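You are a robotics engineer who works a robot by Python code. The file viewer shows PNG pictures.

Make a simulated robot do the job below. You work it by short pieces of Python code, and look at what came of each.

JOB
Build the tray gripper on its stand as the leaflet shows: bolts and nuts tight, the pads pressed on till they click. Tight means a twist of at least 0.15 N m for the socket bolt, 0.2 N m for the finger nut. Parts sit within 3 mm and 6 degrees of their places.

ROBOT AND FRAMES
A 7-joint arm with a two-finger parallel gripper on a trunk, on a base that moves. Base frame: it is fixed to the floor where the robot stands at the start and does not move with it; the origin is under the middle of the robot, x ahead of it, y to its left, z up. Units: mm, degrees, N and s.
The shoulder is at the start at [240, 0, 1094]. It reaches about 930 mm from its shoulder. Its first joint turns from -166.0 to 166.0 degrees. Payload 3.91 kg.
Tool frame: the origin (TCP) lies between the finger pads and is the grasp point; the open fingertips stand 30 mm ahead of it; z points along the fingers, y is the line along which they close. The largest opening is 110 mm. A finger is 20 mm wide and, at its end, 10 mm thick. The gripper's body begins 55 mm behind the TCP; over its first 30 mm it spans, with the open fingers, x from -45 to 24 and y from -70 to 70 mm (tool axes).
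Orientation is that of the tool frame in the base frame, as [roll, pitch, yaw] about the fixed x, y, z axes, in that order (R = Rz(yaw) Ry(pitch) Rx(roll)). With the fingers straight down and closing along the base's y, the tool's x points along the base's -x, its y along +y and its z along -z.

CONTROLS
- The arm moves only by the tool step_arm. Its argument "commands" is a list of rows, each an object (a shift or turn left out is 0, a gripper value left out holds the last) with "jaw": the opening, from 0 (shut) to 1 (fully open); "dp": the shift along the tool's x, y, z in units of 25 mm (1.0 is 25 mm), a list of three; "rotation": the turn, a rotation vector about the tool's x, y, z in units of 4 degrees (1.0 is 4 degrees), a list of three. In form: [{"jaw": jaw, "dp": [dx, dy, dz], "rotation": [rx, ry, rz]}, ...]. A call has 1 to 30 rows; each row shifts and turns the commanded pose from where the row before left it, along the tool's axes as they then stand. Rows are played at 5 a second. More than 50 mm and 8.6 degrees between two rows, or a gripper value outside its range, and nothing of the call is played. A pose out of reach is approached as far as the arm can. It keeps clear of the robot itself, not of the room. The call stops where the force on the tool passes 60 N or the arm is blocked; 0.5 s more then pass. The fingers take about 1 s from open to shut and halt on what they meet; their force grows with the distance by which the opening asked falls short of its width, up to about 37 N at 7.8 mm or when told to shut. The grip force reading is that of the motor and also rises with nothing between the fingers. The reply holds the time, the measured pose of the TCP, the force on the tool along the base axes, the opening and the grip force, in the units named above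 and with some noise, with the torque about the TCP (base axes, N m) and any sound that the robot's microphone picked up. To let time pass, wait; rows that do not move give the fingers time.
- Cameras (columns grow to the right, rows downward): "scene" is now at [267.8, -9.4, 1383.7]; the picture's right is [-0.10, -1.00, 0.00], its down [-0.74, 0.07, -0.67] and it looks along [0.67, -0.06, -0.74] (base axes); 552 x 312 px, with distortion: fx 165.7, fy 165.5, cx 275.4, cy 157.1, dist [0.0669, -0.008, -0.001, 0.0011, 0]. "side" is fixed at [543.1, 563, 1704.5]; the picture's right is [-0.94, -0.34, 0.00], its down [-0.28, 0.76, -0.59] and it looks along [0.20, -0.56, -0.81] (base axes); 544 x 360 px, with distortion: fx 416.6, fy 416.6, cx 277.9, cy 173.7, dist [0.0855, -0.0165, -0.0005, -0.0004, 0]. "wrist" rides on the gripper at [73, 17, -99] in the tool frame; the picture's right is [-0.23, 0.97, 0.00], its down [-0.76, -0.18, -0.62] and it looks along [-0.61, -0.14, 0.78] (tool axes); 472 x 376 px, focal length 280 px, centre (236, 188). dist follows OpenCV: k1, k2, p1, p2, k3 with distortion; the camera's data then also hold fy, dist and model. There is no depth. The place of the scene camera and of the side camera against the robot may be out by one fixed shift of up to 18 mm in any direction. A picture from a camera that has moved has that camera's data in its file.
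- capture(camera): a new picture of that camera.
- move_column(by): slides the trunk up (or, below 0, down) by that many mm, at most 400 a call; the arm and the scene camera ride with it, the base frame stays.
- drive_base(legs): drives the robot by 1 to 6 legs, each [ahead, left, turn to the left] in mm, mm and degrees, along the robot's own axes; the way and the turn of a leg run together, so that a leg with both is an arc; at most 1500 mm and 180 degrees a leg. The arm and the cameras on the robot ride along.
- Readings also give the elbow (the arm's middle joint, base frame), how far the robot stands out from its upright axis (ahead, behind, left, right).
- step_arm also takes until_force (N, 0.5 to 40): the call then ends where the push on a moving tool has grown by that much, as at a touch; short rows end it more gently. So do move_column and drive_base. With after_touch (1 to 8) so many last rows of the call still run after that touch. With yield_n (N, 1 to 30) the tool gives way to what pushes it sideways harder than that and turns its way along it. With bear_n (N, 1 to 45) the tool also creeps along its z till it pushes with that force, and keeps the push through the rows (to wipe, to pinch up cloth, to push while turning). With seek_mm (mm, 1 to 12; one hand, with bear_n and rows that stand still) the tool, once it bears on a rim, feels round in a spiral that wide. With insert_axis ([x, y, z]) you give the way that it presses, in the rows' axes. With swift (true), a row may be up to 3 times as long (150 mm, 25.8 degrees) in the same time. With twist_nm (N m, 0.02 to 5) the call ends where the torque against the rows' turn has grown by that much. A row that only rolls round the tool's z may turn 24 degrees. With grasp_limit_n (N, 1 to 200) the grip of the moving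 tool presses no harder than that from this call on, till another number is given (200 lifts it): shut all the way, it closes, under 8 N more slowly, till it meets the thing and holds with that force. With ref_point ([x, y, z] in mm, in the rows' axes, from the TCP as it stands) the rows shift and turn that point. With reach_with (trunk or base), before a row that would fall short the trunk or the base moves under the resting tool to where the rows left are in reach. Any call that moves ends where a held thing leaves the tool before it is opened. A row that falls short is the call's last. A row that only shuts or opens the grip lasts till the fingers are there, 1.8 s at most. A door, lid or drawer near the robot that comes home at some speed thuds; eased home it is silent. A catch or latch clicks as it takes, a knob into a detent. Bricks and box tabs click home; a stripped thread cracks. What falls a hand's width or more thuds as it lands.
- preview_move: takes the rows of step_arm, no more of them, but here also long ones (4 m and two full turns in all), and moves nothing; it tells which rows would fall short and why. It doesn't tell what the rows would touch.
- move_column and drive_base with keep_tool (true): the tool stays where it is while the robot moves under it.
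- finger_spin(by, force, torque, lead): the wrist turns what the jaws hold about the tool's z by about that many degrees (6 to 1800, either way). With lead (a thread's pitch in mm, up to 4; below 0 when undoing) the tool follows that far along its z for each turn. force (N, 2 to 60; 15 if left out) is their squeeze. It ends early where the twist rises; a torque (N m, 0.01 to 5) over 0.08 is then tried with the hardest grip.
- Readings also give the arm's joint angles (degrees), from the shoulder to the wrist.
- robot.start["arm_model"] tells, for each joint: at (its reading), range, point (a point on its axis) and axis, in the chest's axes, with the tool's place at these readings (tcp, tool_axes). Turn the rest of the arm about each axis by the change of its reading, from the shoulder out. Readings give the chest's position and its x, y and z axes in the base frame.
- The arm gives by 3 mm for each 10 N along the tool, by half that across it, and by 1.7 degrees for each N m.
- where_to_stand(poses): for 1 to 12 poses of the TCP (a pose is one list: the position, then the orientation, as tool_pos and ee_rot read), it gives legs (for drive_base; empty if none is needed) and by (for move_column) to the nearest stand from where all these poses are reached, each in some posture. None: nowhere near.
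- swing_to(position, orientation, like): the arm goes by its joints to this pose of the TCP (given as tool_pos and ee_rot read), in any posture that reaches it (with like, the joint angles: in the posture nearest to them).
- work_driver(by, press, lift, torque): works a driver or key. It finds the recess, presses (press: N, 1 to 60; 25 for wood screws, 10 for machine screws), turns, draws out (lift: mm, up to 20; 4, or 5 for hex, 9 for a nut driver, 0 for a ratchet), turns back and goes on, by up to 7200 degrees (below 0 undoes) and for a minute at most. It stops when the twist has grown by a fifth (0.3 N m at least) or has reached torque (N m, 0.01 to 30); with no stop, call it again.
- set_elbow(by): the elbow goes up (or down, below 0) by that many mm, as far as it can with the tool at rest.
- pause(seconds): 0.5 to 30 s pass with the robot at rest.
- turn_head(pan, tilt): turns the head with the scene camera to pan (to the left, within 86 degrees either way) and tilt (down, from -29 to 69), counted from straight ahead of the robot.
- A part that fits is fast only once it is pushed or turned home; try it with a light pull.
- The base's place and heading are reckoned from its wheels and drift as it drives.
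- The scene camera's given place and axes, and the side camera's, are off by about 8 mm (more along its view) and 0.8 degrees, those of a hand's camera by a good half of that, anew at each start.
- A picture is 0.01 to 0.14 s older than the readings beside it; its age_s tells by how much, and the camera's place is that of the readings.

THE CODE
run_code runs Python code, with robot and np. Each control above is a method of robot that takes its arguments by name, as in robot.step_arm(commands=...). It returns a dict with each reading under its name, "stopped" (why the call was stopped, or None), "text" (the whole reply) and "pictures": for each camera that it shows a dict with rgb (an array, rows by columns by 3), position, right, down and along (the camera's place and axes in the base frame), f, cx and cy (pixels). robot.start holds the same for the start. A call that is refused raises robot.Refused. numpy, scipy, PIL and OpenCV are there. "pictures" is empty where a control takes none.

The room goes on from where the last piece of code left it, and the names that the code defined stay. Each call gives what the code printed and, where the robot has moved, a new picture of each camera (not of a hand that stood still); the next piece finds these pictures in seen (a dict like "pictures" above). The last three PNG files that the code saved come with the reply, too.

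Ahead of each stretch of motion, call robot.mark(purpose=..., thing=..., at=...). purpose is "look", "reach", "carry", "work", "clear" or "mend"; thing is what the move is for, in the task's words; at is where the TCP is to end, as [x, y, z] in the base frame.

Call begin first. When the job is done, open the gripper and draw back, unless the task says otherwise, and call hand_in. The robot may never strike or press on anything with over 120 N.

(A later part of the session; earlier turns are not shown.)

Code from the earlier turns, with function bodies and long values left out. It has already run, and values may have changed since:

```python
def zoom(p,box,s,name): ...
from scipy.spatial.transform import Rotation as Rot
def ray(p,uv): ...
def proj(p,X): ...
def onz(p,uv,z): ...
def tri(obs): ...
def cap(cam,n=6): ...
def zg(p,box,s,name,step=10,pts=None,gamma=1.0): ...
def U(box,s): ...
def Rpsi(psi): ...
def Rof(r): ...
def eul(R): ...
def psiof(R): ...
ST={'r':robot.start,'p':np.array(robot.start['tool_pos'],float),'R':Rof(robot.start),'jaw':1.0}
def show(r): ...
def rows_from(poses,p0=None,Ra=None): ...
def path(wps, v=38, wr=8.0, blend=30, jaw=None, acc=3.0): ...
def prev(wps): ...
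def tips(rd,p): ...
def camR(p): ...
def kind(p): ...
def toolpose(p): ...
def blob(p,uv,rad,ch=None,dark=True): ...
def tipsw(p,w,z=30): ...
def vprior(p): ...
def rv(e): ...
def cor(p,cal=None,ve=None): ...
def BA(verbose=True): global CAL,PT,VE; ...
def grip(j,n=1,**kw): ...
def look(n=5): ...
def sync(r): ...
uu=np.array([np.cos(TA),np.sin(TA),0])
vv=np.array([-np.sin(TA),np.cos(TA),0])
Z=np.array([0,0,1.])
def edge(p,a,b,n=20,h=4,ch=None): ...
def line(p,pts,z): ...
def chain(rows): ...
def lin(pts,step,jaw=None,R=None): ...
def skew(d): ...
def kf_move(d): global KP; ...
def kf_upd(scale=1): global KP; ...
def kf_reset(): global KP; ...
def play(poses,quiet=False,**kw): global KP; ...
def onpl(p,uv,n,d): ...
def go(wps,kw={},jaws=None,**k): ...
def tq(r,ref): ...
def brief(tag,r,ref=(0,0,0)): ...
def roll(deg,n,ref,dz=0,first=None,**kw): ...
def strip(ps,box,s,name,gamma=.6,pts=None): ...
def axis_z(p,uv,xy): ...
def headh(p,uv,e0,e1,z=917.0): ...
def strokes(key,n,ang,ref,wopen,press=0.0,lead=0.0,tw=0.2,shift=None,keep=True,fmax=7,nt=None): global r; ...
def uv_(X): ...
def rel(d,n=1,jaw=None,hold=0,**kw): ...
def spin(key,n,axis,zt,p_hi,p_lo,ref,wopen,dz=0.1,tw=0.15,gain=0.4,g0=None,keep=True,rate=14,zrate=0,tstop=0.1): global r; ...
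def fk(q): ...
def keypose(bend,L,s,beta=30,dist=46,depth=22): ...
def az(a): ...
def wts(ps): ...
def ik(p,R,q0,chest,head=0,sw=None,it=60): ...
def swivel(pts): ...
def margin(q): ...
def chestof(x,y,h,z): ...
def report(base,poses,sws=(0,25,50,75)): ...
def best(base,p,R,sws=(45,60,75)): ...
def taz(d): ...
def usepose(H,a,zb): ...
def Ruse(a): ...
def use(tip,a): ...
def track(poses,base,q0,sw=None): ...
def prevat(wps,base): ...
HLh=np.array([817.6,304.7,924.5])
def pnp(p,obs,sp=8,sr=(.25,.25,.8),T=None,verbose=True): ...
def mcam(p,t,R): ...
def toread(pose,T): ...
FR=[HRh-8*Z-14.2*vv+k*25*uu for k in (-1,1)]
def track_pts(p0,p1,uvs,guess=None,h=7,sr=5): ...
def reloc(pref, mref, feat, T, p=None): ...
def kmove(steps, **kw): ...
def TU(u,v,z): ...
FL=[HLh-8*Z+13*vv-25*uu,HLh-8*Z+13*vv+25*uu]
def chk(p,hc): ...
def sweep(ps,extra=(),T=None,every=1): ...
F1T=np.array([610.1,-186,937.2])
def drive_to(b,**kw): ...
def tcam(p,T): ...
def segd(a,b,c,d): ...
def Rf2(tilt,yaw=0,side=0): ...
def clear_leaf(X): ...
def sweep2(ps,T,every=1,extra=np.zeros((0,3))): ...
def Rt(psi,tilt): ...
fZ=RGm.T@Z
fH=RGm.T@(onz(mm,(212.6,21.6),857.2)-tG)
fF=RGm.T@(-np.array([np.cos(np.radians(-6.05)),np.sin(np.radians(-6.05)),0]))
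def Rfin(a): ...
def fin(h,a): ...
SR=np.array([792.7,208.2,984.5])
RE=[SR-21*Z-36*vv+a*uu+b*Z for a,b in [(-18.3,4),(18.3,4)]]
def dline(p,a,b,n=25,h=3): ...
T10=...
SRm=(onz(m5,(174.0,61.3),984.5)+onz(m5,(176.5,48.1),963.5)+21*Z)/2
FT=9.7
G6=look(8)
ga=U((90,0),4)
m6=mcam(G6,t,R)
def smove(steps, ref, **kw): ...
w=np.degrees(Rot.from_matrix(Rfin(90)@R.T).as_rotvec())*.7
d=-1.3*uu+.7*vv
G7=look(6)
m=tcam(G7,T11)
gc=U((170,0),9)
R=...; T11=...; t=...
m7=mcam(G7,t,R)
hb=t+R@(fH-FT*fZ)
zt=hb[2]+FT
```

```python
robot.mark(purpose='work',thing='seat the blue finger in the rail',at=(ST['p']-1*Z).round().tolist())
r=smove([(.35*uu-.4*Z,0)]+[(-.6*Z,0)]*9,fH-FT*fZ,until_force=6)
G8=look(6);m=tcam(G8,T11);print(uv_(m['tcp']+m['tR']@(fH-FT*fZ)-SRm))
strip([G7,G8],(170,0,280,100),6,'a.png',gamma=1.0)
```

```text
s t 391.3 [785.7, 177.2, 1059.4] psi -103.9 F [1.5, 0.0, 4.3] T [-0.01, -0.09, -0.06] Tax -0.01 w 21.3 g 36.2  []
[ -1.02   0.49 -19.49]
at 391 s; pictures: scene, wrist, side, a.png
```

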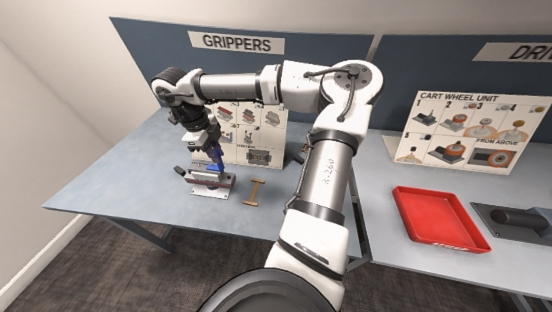

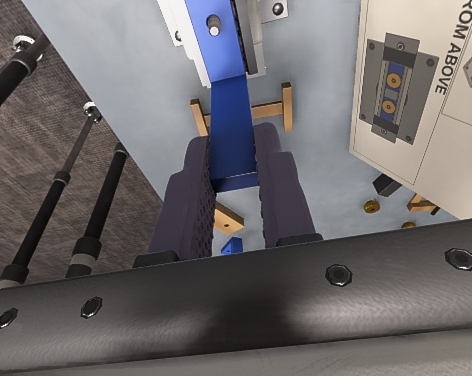

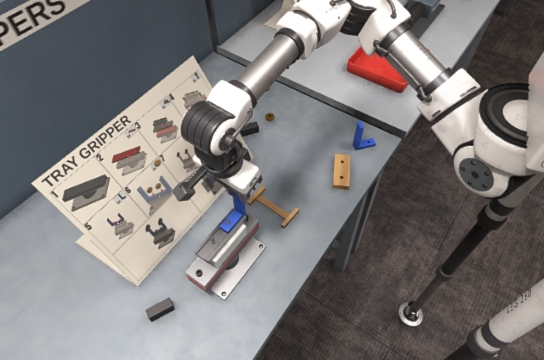

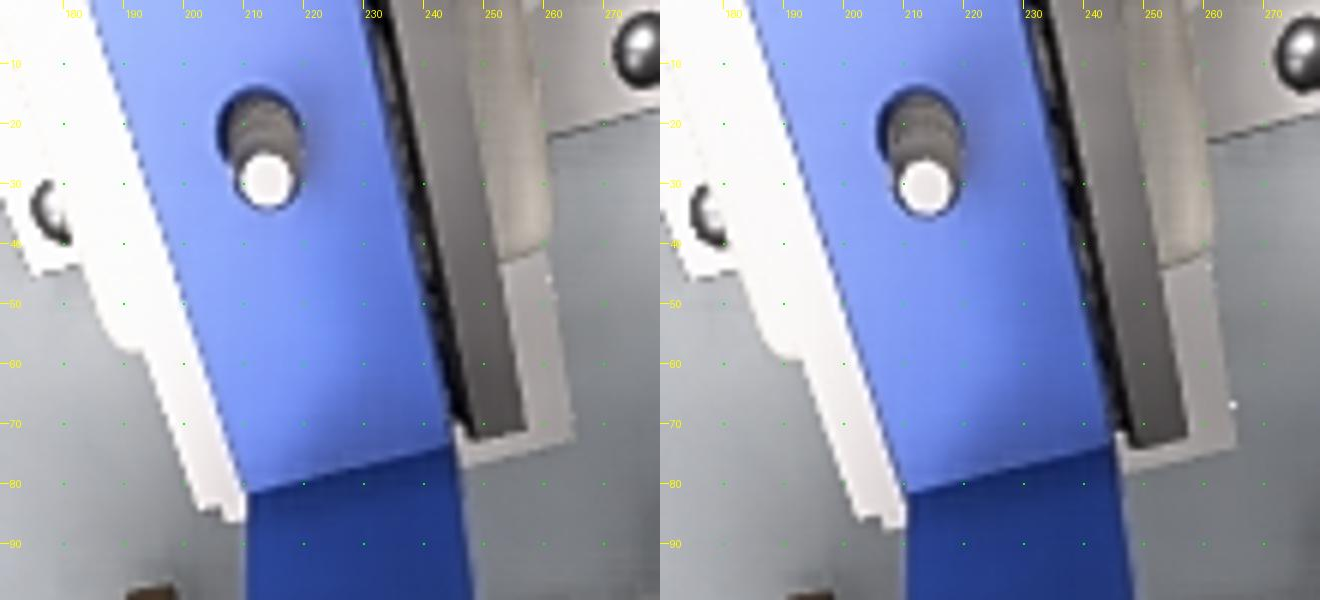

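```python
robot.mark(purpose='clear',thing='blue finger on the right stud',at=(ST['p']+50*Z).round().tolist())
r=grip(40/110)
G9=look(6)
kf_reset()
R1=Rpsi(-54)
W=[(ST['p']+58*Z+4*vv,ST['R']),toread((F1T+175*Z+np.array([30,70,0]),Rpsi(-58)),T11),toread((F1T+62*Z,R1),T11)]
ps=path(W,v=34,blend=14);print(np.array([uv_(p[0]) for p in ps]).round(0).tolist());prev(W)
strip([G8,G9],(170,0,280,200),4,'a.png',gamma=1.0)
```

```text
t 392.5 pos [785.8, 177.2, 1059.5] rot [179.9, 10.7, 76.1] psi -103.9 F [-0.1, 0.0, -0.5] T [-0.02, -0.02, 0.0] w 40.0 g 0.0 stopped None
  j [34.2, 111.8, -90.4, 109.3, -69.9, 93.3, -1.5] elbow [668.9, -123.9, 1295.8] chest [268.7, 32.3, 1160.9]
  > mean force: [0.33, 0.12, 0.19]
  > joints allow a turn about the tool's z of: [170.0, -170.0]
[[717.0, 368.0, 1070.0], [717.0, 369.0, 1092.0], [716.0, 363.0, 1117.0], [709.0, 332.0, 1117.0], [703.0, 300.0, 1117.0], [696.0, 268.0, 1116.0], [690.0, 236.0, 1116.0], [684.0, 204.0, 1115.0], [677.0, 172.0, 1115.0], [671.0, 140.0, 1114.0], [664.0, 108.0, 1114.0], [658.0, 76.0, 1113.0], [652.0, 47.0, 1107.0], [649.0, 28.0, 1081.0], [647.0, 10.0, 1054.0], [644.0, -8.0, 1027.0], [642.0, -20.0, 1009.0], [641.0, -26.0, 999.0]]
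every row is in reach
at 393 s; pictures: scene, wrist, side, a.png
```

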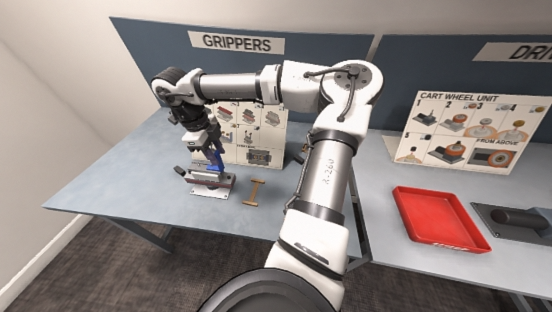

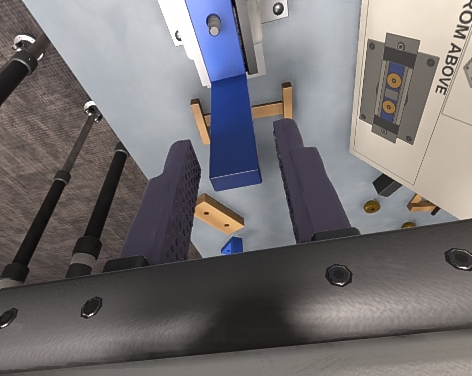

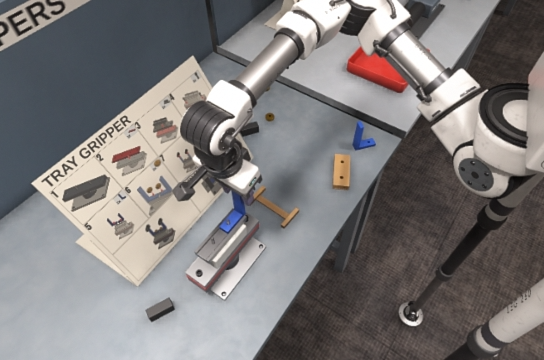

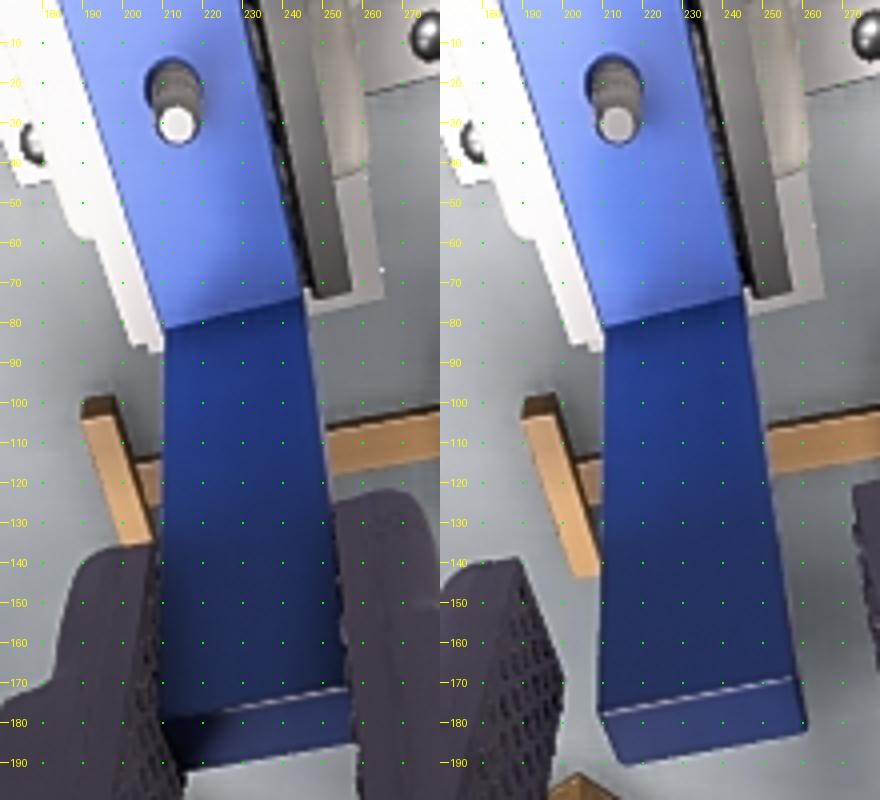

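```python
robot.mark(purpose='reach',thing='second blue finger',at=toread((F1T+5*Z,R1),T11)[0].round().tolist())
W=[(ST['p']+54*Z+2*vv,ST['R']),toread((F1T+100*Z+np.array([10,25,0]),Rpsi(-56)),T11),toread((F1T+56*Z,R1),T11)]
r=go(W,v=34,blend=14,jaws=[(.4,32/110)])
J1=look(8);m=tcam(J1,T11)
zg(J1,(130,40,330,220),5,'a.png',step=10,gamma=.8,pts=proj(m,[PT[k] for k in ('fing_top','fing_h','fing_b1','fing_b2')]))
```

```text
t 396.4 pos [613.7, -186.3, 990.2] rot [-180.0, 0.1, 126.2] psi -53.8 F [0.1, -0.3, 0.7] T [0.02, 0.01, 0.0] w 32.2 g 0.0 stopped None
  j [110.5, 88.9, -83.2, 136.8, -85.8, 95.5, -99.0] elbow [278.7, -320.4, 1160.0] chest [267.5, 30.4, 1161.2]
  > joints allow a turn about the tool's z of: [270.0, -70.0]
  pose [ 613.93 -186.27  989.32] err [-0.54 -1.71 -4.17] [-0.25  0.01 -0.07] vs chain [-0.54 -1.71 -4.17] [-0.25  0.01 -0.07]
at 396 s; pictures: scene, wrist, side, a.png
```

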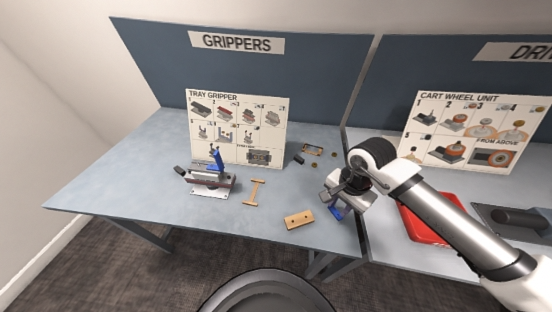

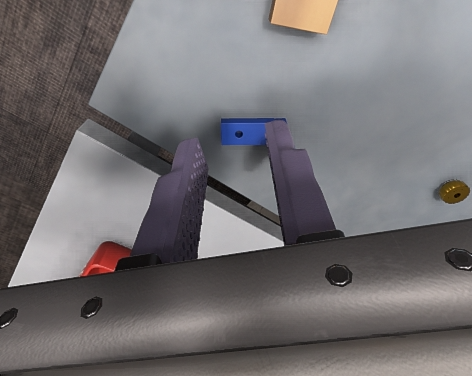

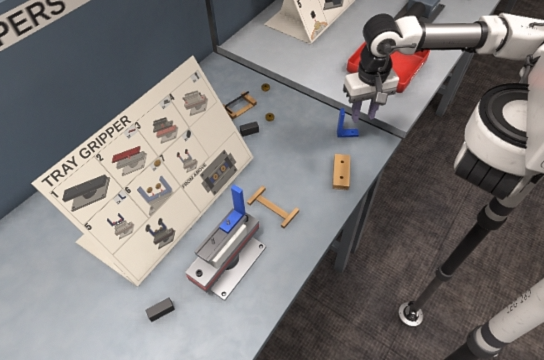

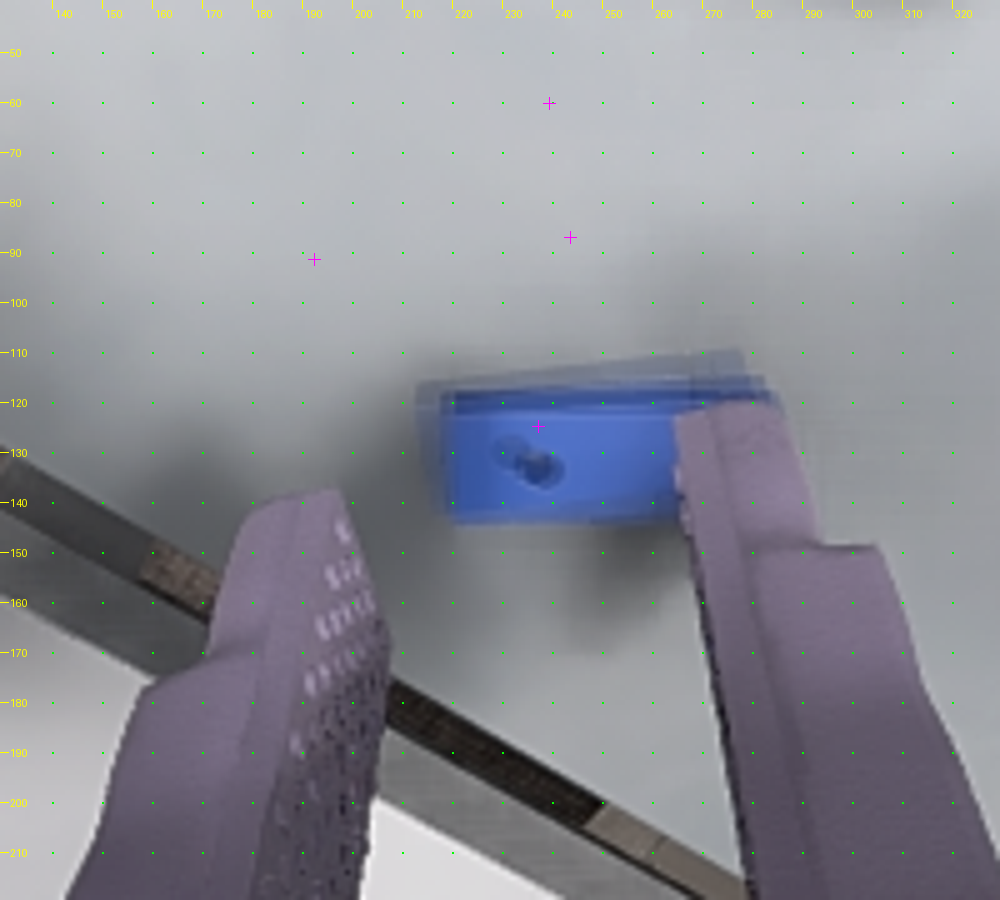

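```python
print(r['text'])
Ja=look(1);J2=look(8);Jb=look(1);m=cor(J2)
print(np.abs(Ja['rgb'].astype(int)-Jb['rgb'])[100:160,200:300].max())
zg(J2,(200,100,310,170),10,'a.png',step=10,gamma=.8)
JS=cap('side',8);zg(JS,(320,90,400,160),12,'b.png',step=10,gamma=.8)
JC=cap('scene',8);zg(JC,(300,170,400,250),10,'c.png',step=10,gamma=.8)
```

```text
t: 396.4
tool_pos: [613.7, -186.3, 990.2]
ee_rot: [-180.0, 0.1, 126.2]
contact_force: [0.1, -0.3, 0.7]
ft_torque: [0.02, 0.01, 0.0]
width: 32.2
grip_force: 0.0
joint angles: [110.5, 88.9, -83.2, 136.8, -85.8, 95.5, -99.0]
elbow: [278.7, -320.4, 1160.0]
joints allow a turn about the tool's z of: [270.0, -70.0]
trunk travel left (down, up): [-677.0, 6.0]
robot x, y, heading: [128.1, 29.9, 1.0]
stands out: [543.0, 340.0, 340.0, 414.0]
chest position: [267.5, 30.4, 1161.2]
chest axes: [[0.9999, 0.0147, 0.0], [-0.0147, 0.9999, 0.0], [0.0, 0.0, 1.0]]
head pan, tilt: [-5.5, 47.7]
24
at 397 s; pictures: a.png, b.png, c.png
```

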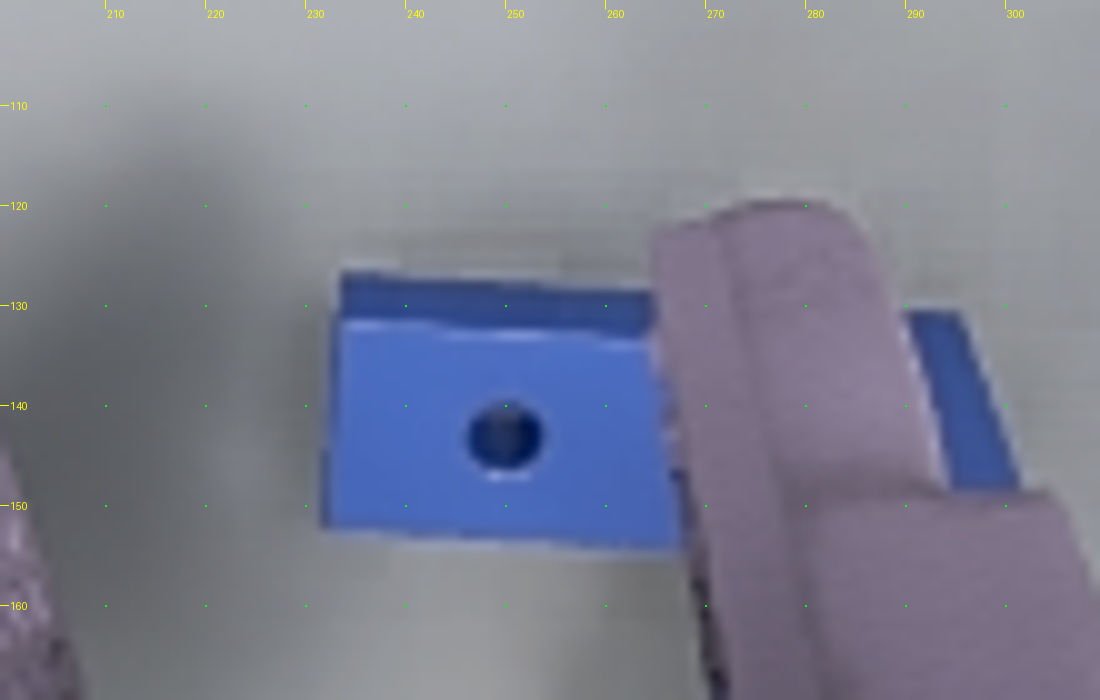

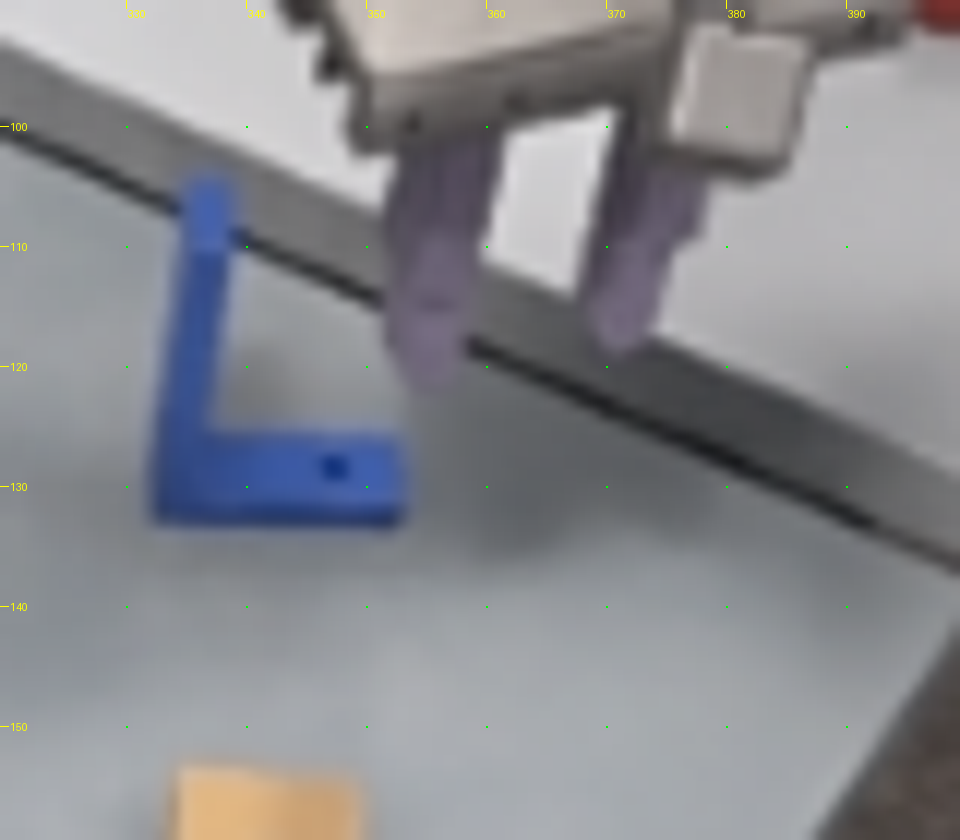

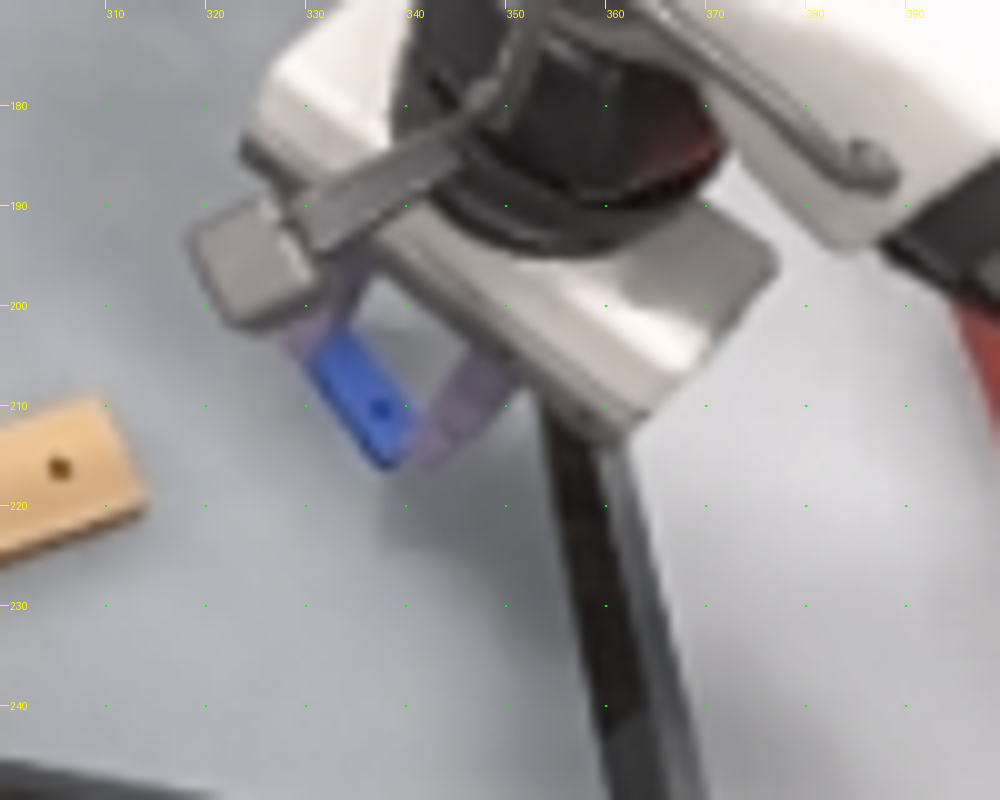

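```python
H1=onz(m,(250,143.1),857.2)
angs=[]
for a,b,z in [((235,126.7),(263,128.6),847.5),((233,152.3),(265,154.4),857.2),((235,131.4),(263,133.2),857.2)]:
    l=line(m,edge(J2,a,b,h=2),z);print(l);angs.append(l[1])
aF=np.mean(angs);F1=H1+37.15*np.array([np.cos(np.radians(aF)),np.sin(np.radians(aF)),0]);F1[2]=937.2;print(H1,aF,F1)
cD=cor(JS);print('side',T11[0].T@(onz(cD,(347.3,128.3),857.2)-T11[1]),T11[0].T@(onz(cD,(336.8,107.3),937.2)-T11[1]))
R1=Rpsi(aF-90)
robot.mark(purpose='reach',thing='second blue finger at its new place',at=(F1+6*Z).round().tolist())
kf_reset()
r=go([(F1+46*Z,R1)],v=20)
J3=look(8);m=cor(J3)
zg(J3,(140,50,300,190),6,'a.png',step=10,gamma=.8,pts=proj(m,[F1,H1]))
```

```text
(array([ 643.48, -223.36,  847.5 ]), np.float64(18.917048000330897), np.float64(0.2132998763106604))
(array([ 652.29, -243.21,  857.2 ]), np.float64(18.281436954267114), np.float64(0.22536394623925418))
(array([ 642.98, -223.11,  857.2 ]), np.float64(18.829349997014642), np.float64(0.2353327708611174))
[ 648.39 -232.65  857.2 ] 18.675944983870888 [ 683.59 -220.76  937.2 ]
side [ 650.2  -234.25  857.35] [ 685.56 -221.69  937.41]
t 398.2 pos [683.8, -220.7, 983.4] rot [-180.0, -0.3, 108.7] psi -71.3 F [0.2, 0.2, 0.1] T [0.0, 0.02, 0.0] w 32.2 g 0.1 stopped None
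  j [100.9, 89.7, -85.3, 123.0, -87.4, 94.1, -85.6] elbow [339.8, -327.3, 1162.3] chest [267.6, 30.3, 1161.2]
  > joints allow a turn about the tool's z of: [260.0, -80.0]
  pose [ 684.28 -220.14  983.95] err [0.69 0.62 0.75] [ 0.22  0.07 -0.03] vs chain [0.69 0.62 0.75] [ 0.22  0.07 -0.03]
at 398 s; pictures: scene, wrist, side, a.png
```

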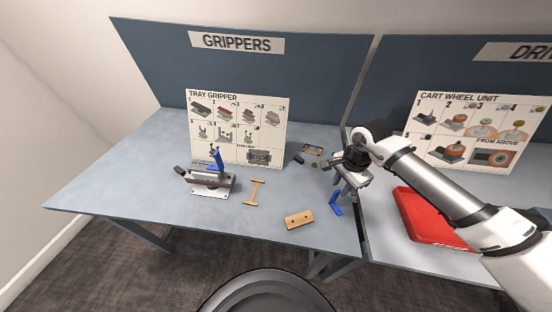

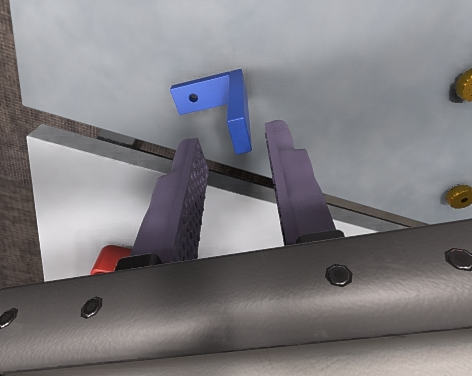

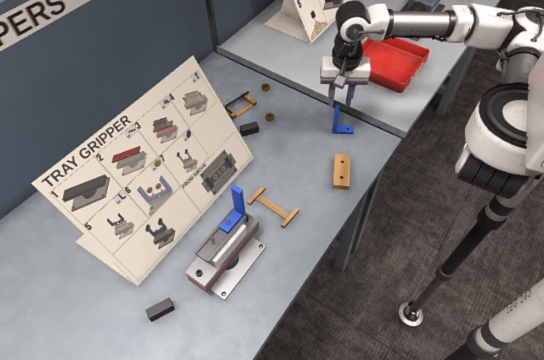

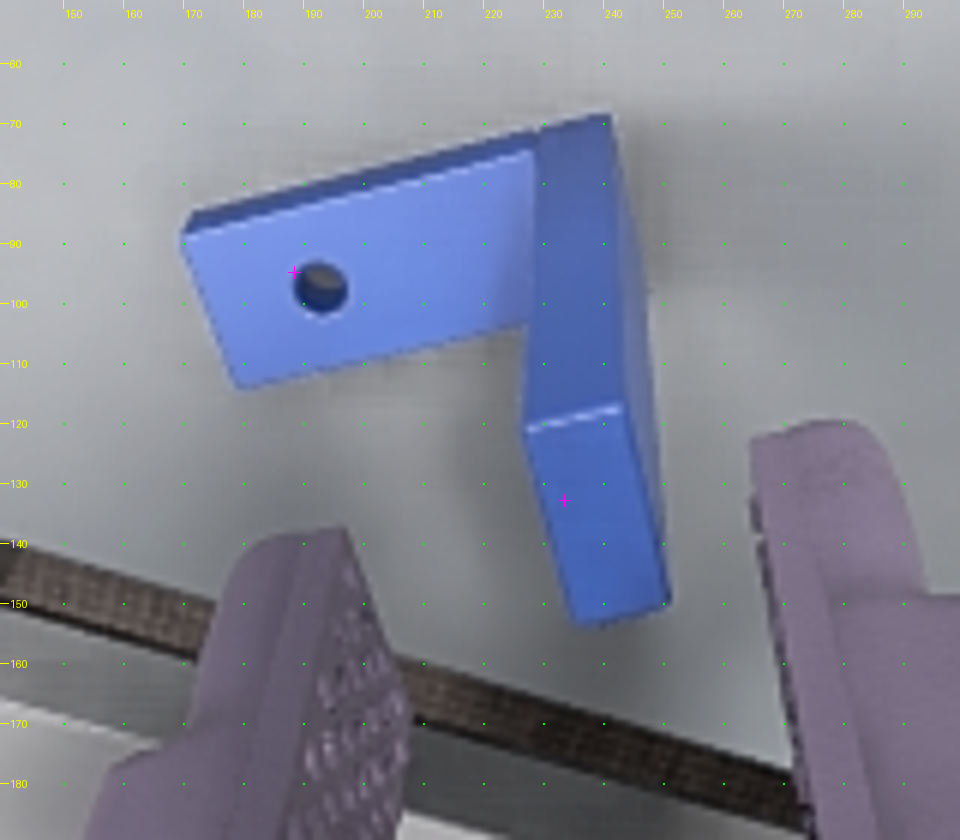

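```python
j3=U((140,50),6)
J3b=look(8);print('still?',blob(J3,(193,97),6),blob(J3b,(193,97),6))
tc=np.array([onz(m,j3(*q),937.2) for q in [(523,429),(623,407),(671,604),(575,629)]]);F1=tc.mean(0);H1=onz(m,j3(321,287),857.2);print(F1,H1,np.linalg.norm((F1-H1)[:2]),np.degrees(np.arctan2(*(F1-H1)[[1,0]])))
angs=[line(m,edge(J3,a,b,h=2),z)[1] for a,b,z in [((173,84),(239,68.3),847.5),((181,113.8),(225,103.5),857.2)]];print(angs)
aF=np.mean(angs);R1=Rpsi(aF-90)
ST['p']=m['tcp'].copy();ST['R']=m['tR'].copy();kf_reset()
r=play(path([(F1+36*Z,R1),(F1+8*Z,R1)],v=12,blend=4,acc=2))
J4=look(8);m4=cor(J4)
zg(J4,(140,70,300,220),6,'a.png',step=10,gamma=.8,pts=proj(m4,list(tc)+[H1]))
print(m4['tR'].T@(F1-m4['tcp']))
```

```text
still? (np.float64(192.9292116866127), np.float64(97.55002664857793)) (np.float64(192.9276879162702), np.float64(97.54995242626069))
[ 686.97 -222.61  937.2 ] [ 651.88 -234.26  857.2 ] 36.970547038264876 18.35859907859017
[np.float64(18.593733844575585), np.float64(18.72312203243594)]
t 399.5 pos [687.4, -220.6, 947.1] rot [179.9, -0.2, 108.8] psi -71.2 F [-0.5, -0.8, 0.0] T [0.0, -0.01, -0.03] w 32.2 g 0.0 stopped None
  j [100.6, 87.4, -90.0, 122.6, -92.0, 91.3, -86.0] elbow [341.2, -328.0, 1147.7] chest [267.6, 30.4, 1161.2]
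  > joints allow a turn about the tool's z of: [260.0, -80.0]
  pose [ 687.22 -220.23  947.16] err [0.25 2.38 1.96] [ 0.18 -0.05  0.1 ] vs chain [0.25 2.38 1.96] [ 0.18 -0.05  0.1 ]
[-2.2  -1.02  9.96]
at 400 s; pictures: scene, wrist, side, a.png
```

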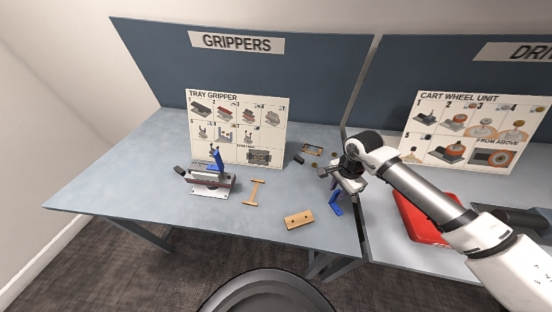

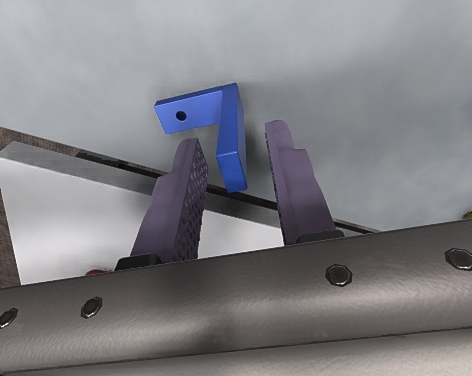

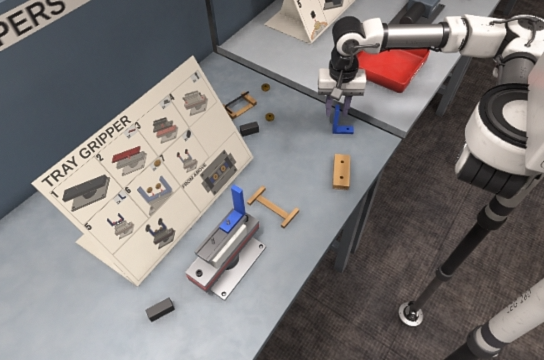

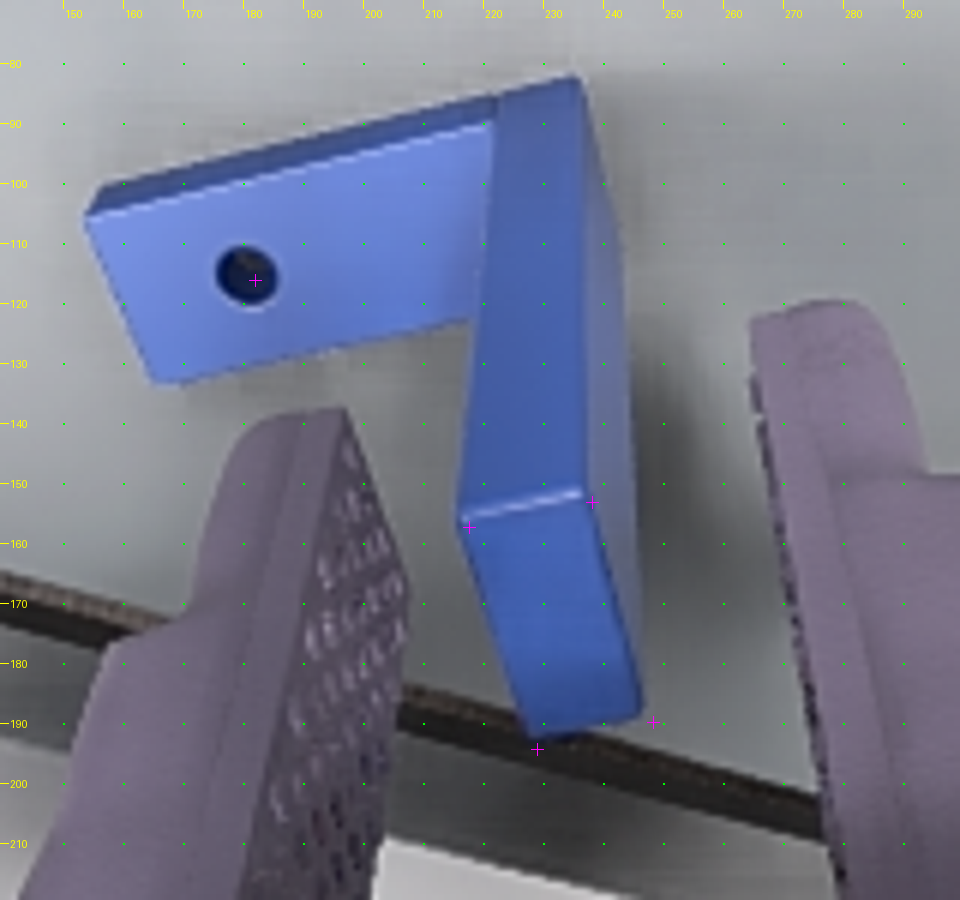

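```python
r=robot.step_arm(commands=[{'dp':[-1/25,-1.5/25,2/25]},{'jaw':0},{'jaw':0}]);sync(r);show(r);kf_reset()
J5=look(8);m5=cor(J5)
zg(J5,(140,70,260,170),8,'a.png',step=10,gamma=.8)
print(blob(J5,(184,115),7),m5['tcp'],ST['p'])
```

```text
t 400.6 pos [685.6, -222.7, 945.3] rot [180.0, 0.1, 108.8] psi -71.2 F [0.6, -0.8, 0.5] T [-0.01, 0.0, 0.02] w 9.0 g 37.2 stopped None
  j [101.0, 87.4, -90.2, 122.7, -92.4, 91.2, -86.2] elbow [339.5, -327.6, 1146.7] chest [267.6, 30.4, 1161.2]
  > mean force: [0.33, 0.09, -0.11]
  > joints allow a turn about the tool's z of: [260.0, -80.0]
(np.float64(180.73725146519143), np.float64(112.62093078453924)) [ 686.03 -222.74  944.99] [ 686.03 -222.74  944.99]
at 401 s; pictures: scene, wrist, side, a.png
```

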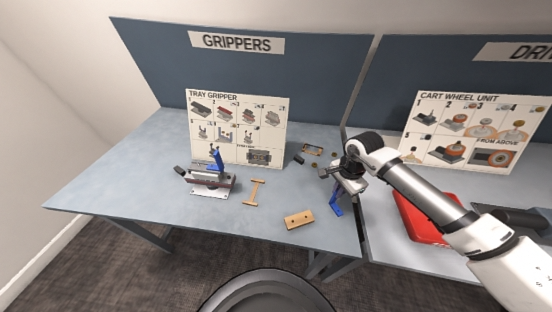

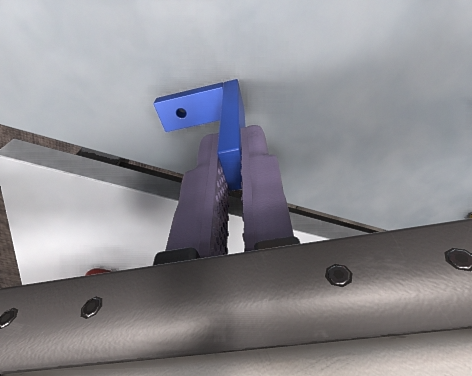

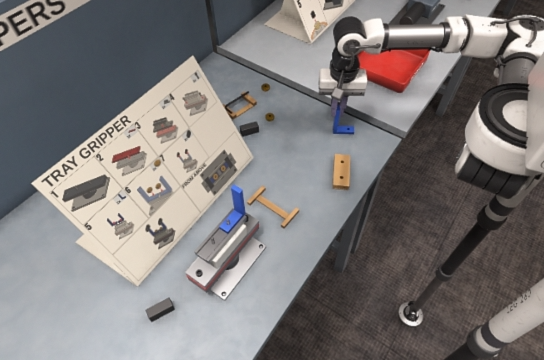

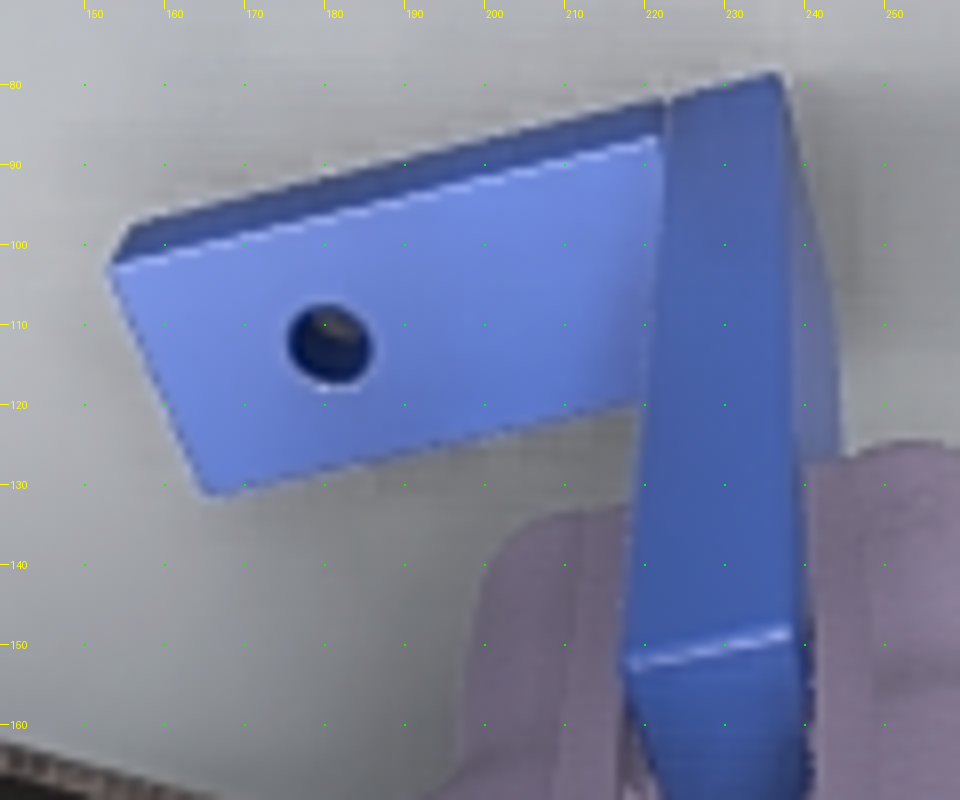

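```python
tG=m5['tcp'];RGm=Rot.from_matrix([m5['tR'],ST['R'],m4['tR']]).mean().as_matrix();mm=mcam(J5,tG,RGm)
HP1=(180.7,112.6)
fH=RGm.T@(onz(mm,HP1,857.2)-tG);fZ=RGm.T@Z
angs=[line(mm,edge(J5,a,b,h=2),z)[1] for a,b,z in [((158,97),(234,78.8),847.5),((168,131),(217,120),857.2)]];print(angs)
aF=np.radians(np.mean(angs));fF=RGm.T@-np.array([np.cos(aF),np.sin(aF),0]);print(fH,fZ,fF)
SL=SR+48*vv
robot.mark(purpose='carry',thing='second blue finger onto the left stud',at=toread(fin(SL-10*Z,-90),T11)[0].round().tolist())
Rl=Rfin(-90)
W=[(ST['p']+45*Z,ST['R']),toread((TU(672,150,1085),Rpsi(-50)),T11),toread((TU(655,462,1112),Rl),T11),toread(fin(SL+(FT+22)*Z+3*uu,-90),T11)]
ps=path(W,v=30,blend=22);print(np.array([uv_(T11[0]@p[0]+T11[1]) for p in ps]).round(0).tolist());prev(W)
r=go(W,v=30,blend=22)
J6=look(8);m=tcam(J6,T11)
zg(J6,(60,20,280,180),5,'a.png',step=10,gamma=.9,pts=proj(m,[SL,SL-21*Z,SR,HLh]+FL))
```

```text
[np.float64(18.94076067584541), np.float64(18.88563914166858)]
[  1.43 -37.49  87.78] [-0.  0. -1.] [-0. -1. -0.]
[[716.0, -48.0, 955.0], [716.0, -47.0, 974.0], [713.0, -35.0, 995.0], [707.0, -9.0, 1008.0], [701.0, 17.0, 1021.0], [696.0, 43.0, 1034.0], [690.0, 69.0, 1046.0], [684.0, 96.0, 1059.0], [678.0, 122.0, 1071.0], [673.0, 149.0, 1082.0], [671.0, 177.0, 1087.0], [669.0, 207.0, 1090.0], [667.0, 236.0, 1092.0], [666.0, 266.0, 1095.0], [664.0, 295.0, 1098.0], [662.0, 325.0, 1100.0], [661.0, 354.0, 1103.0], [659.0, 384.0, 1105.0], [658.0, 413.0, 1108.0], [656.0, 443.0, 1110.0], [667.0, 464.0, 1110.0], [693.0, 475.0, 1107.0], [711.0, 481.0, 1105.0], [721.0, 484.0, 1104.0]]
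every row is in reach
t 405.8 pos [819.5, 293.2, 1106.4] rot [180.0, -0.4, 165.5] psi -14.5 F [-0.4, 0.3, -0.1] T [0.01, 0.0, -0.02] w 9.0 g 37.8 stopped None
  j [19.9, 105.3, -82.3, 94.0, -73.9, 96.2, -88.6] elbow [706.9, -45.1, 1261.7] chest [267.8, 31.9, 1162.1]
  > joints allow a turn about the tool's z of: [260.0, -80.0]
  pose [ 819.73  293.13 1105.71] err [-0.9   1.33 -0.26] [-0.04  0.35 -0.2 ] vs chain [-0.9   1.33 -0.26] [-0.04  0.35 -0.2 ]
at 406 s; pictures: scene, wrist, side, a.png
```

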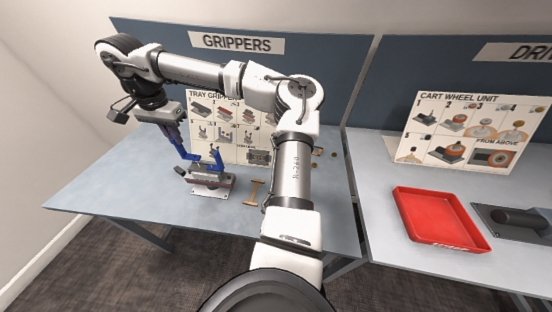

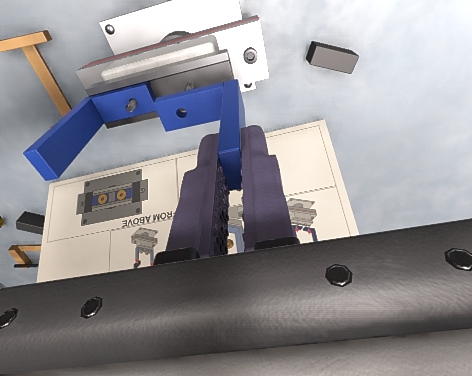

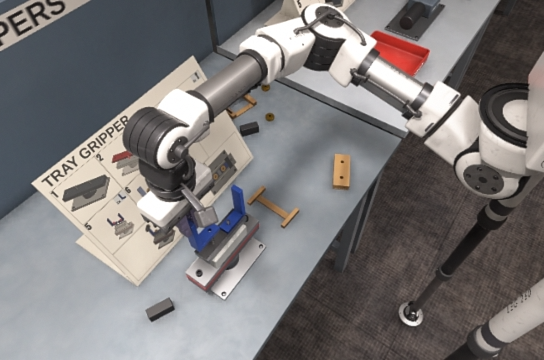

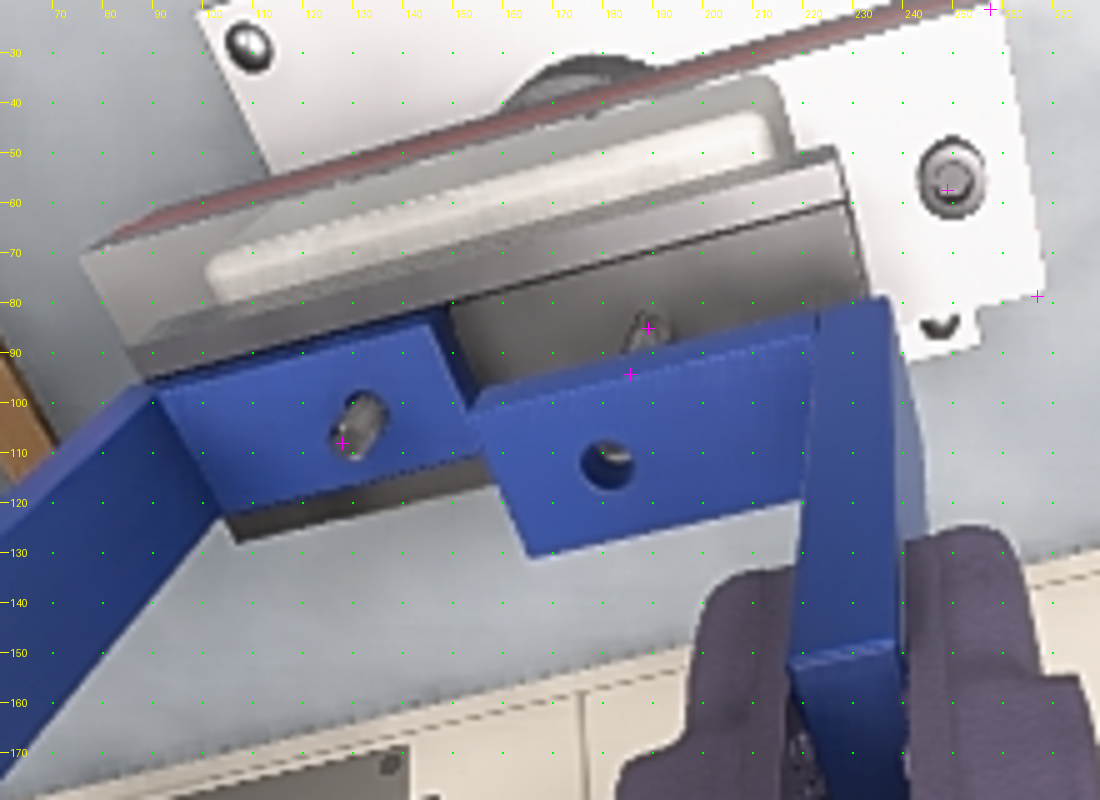

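```python
j6=U((60,20),5)
t,R,T12=pnp(J6,[(SR,(129.3,108.3),.5),(HLh,j6(952,181),.4),(FL[1],j6(1046,293),.7),(FR[0],j6(80,256),.7),(PT['stand_footR'],j6(248,47),.7),(RE[1],j6(236,545),.7),(PT['leaf_BR'],(48,183),1.2)],sp=3,T=T11)
m6=mcam(J6,t,R)
l=line(m6,dline(J6,(152,79.5),(227,60),h=2),967.5);print(uv_(l[0]),l[1]-75.6)
print('SL base',uv_(onz(m6,(189.2,85.3),963.5)),uv_(SL),'rail end',uv_(onz(m6,j6(848,202),967.5)))
print('hole',blob(J6,(181,113),7),uv_(t+R@(fH-FT*fZ)),taz(R@fF))
zg(J6,(110,65,220,135),10,'a.png',step=10,gamma=.7,pts=proj(m6,[SR]+[SL-21*Z+3*az(a) for a in range(0,360,45)]))
zg(J6,(295,30,370,85),12,'b.png',step=10,gamma=.7,pts=proj(m6,[PT['pad2']]))
```

```text
pnp [ 0.06 -1.65 -0.48  0.1  -0.16 -0.28] res [[-0.3, -0.4], [0.1, 0.6], [-0.6, -0.5], [-0.5, -0.1], [0.3, -0.3], [0.6, 0.0], [2.0, 1.2]]
[704.45 450.69 967.5 ] -0.053005817316531534
SL base [716.56 445.71 963.5 ] [716.02 446.8  984.5 ] rail end [704.39 482.79 967.5 ]
hole (np.float64(180.73251168400424), np.float64(113.1132594602744)) [ 717.64  446.32 1005.75] -90.4742441372938
at 406 s; pictures: a.png, b.png
```

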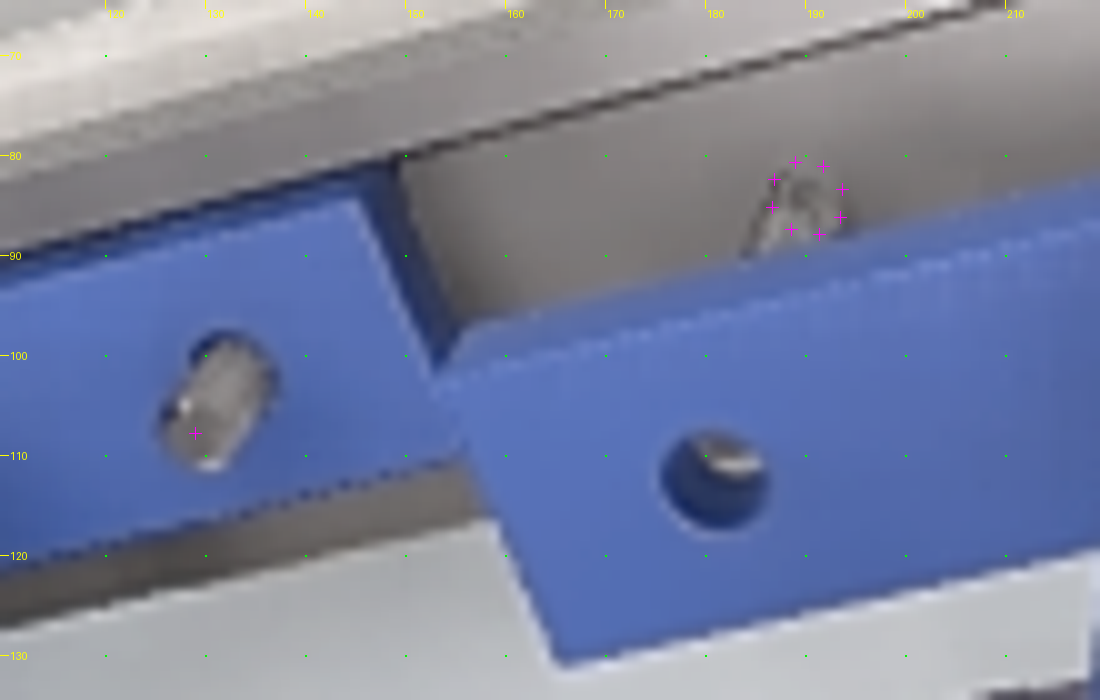

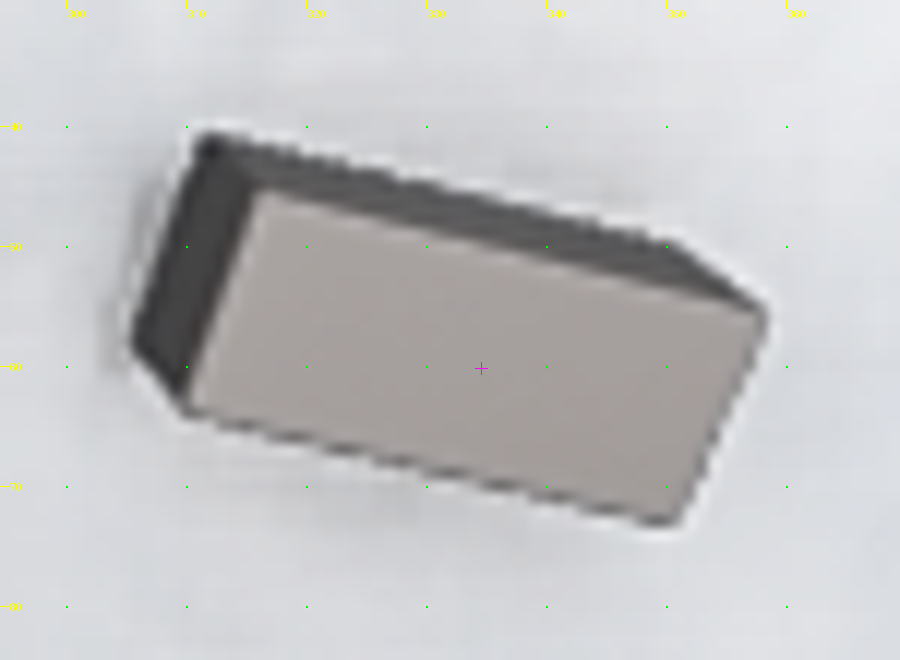

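```python
jp=U((295,30),12)
PD2=np.array([onz(m6,jp(*q),872) for q in [(257,189),(770,313),(677,527),(187,413)]]);print(PD2,PD2.mean(0),np.linalg.norm(PD2[1]-PD2[0]),np.linalg.norm(PD2[2]-PD2[1]),np.degrees(np.arctan2(*(PD2[1]+PD2[2]-PD2[0]-PD2[3])[[1,0]])))
SLm=TU(716.3,446.5,984.5);hb=t+R@(fH-FT*fZ)
d=SLm+3.5*Z-hb;w=np.degrees(Rot.from_matrix(Rfin(-90)@R.T).as_rotvec())*.8;print(d,w)
r=smove([(d*f,w*f) for f in (.2,.35,.3,.15)],fH-FT*fZ)
featJ=[(j6(952,178),922),(j6(248,47),856),(j6(80,256),916.5),((132,103),974),(j6(236,545),967.5),(j6(1046,293),916.5)]
J7,t7,R7=reloc(J6,m6,featJ,T12)
print(uv_(t7+R7@(fH-FT*fZ)-SLm),taz(R7@fF),uv_(R7@fZ)*57.3)
zg(J7,(100,50,270,150),6,'a.png',step=10,gamma=.7,pts=proj(mcam(J7,t7,R7),[SR]+[SLm-21*Z+3*az(a) for a in range(0,360,45)]))
```

```text
[[852.81 366.96 872.  ]
 [884.19 404.37 872.  ]
 [898.83 392.5  872.  ]
 [867.76 355.51 872.  ]] [875.9  379.84 872.  ] 48.83867947266881 18.845301074258625 49.98504910049901
[ -1.26   0.51 -17.75] [-0.05 -0.15  0.38]
s t 407.0 [818.6, 294.3, 1087.9] psi -14.1 F [-0.3, 0.0, 0.7] T [-0.03, 0.02, -0.01] Tax 0.00 w 9.0 g 36.9  []
pnp [-0.54  0.05  0.31  0.04  0.09  0.02] res [[0.2, -0.0], [-0.1, 0.1], [0.0, -0.1], [-0.2, 0.2], [0.1, -0.0], [-0.1, -0.1]]
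[-0.13 -0.04  3.53] -90.0777369977854 [ 0.18 -0.1  57.3 ]
at 407 s; pictures: scene, wrist, side, a.png
```

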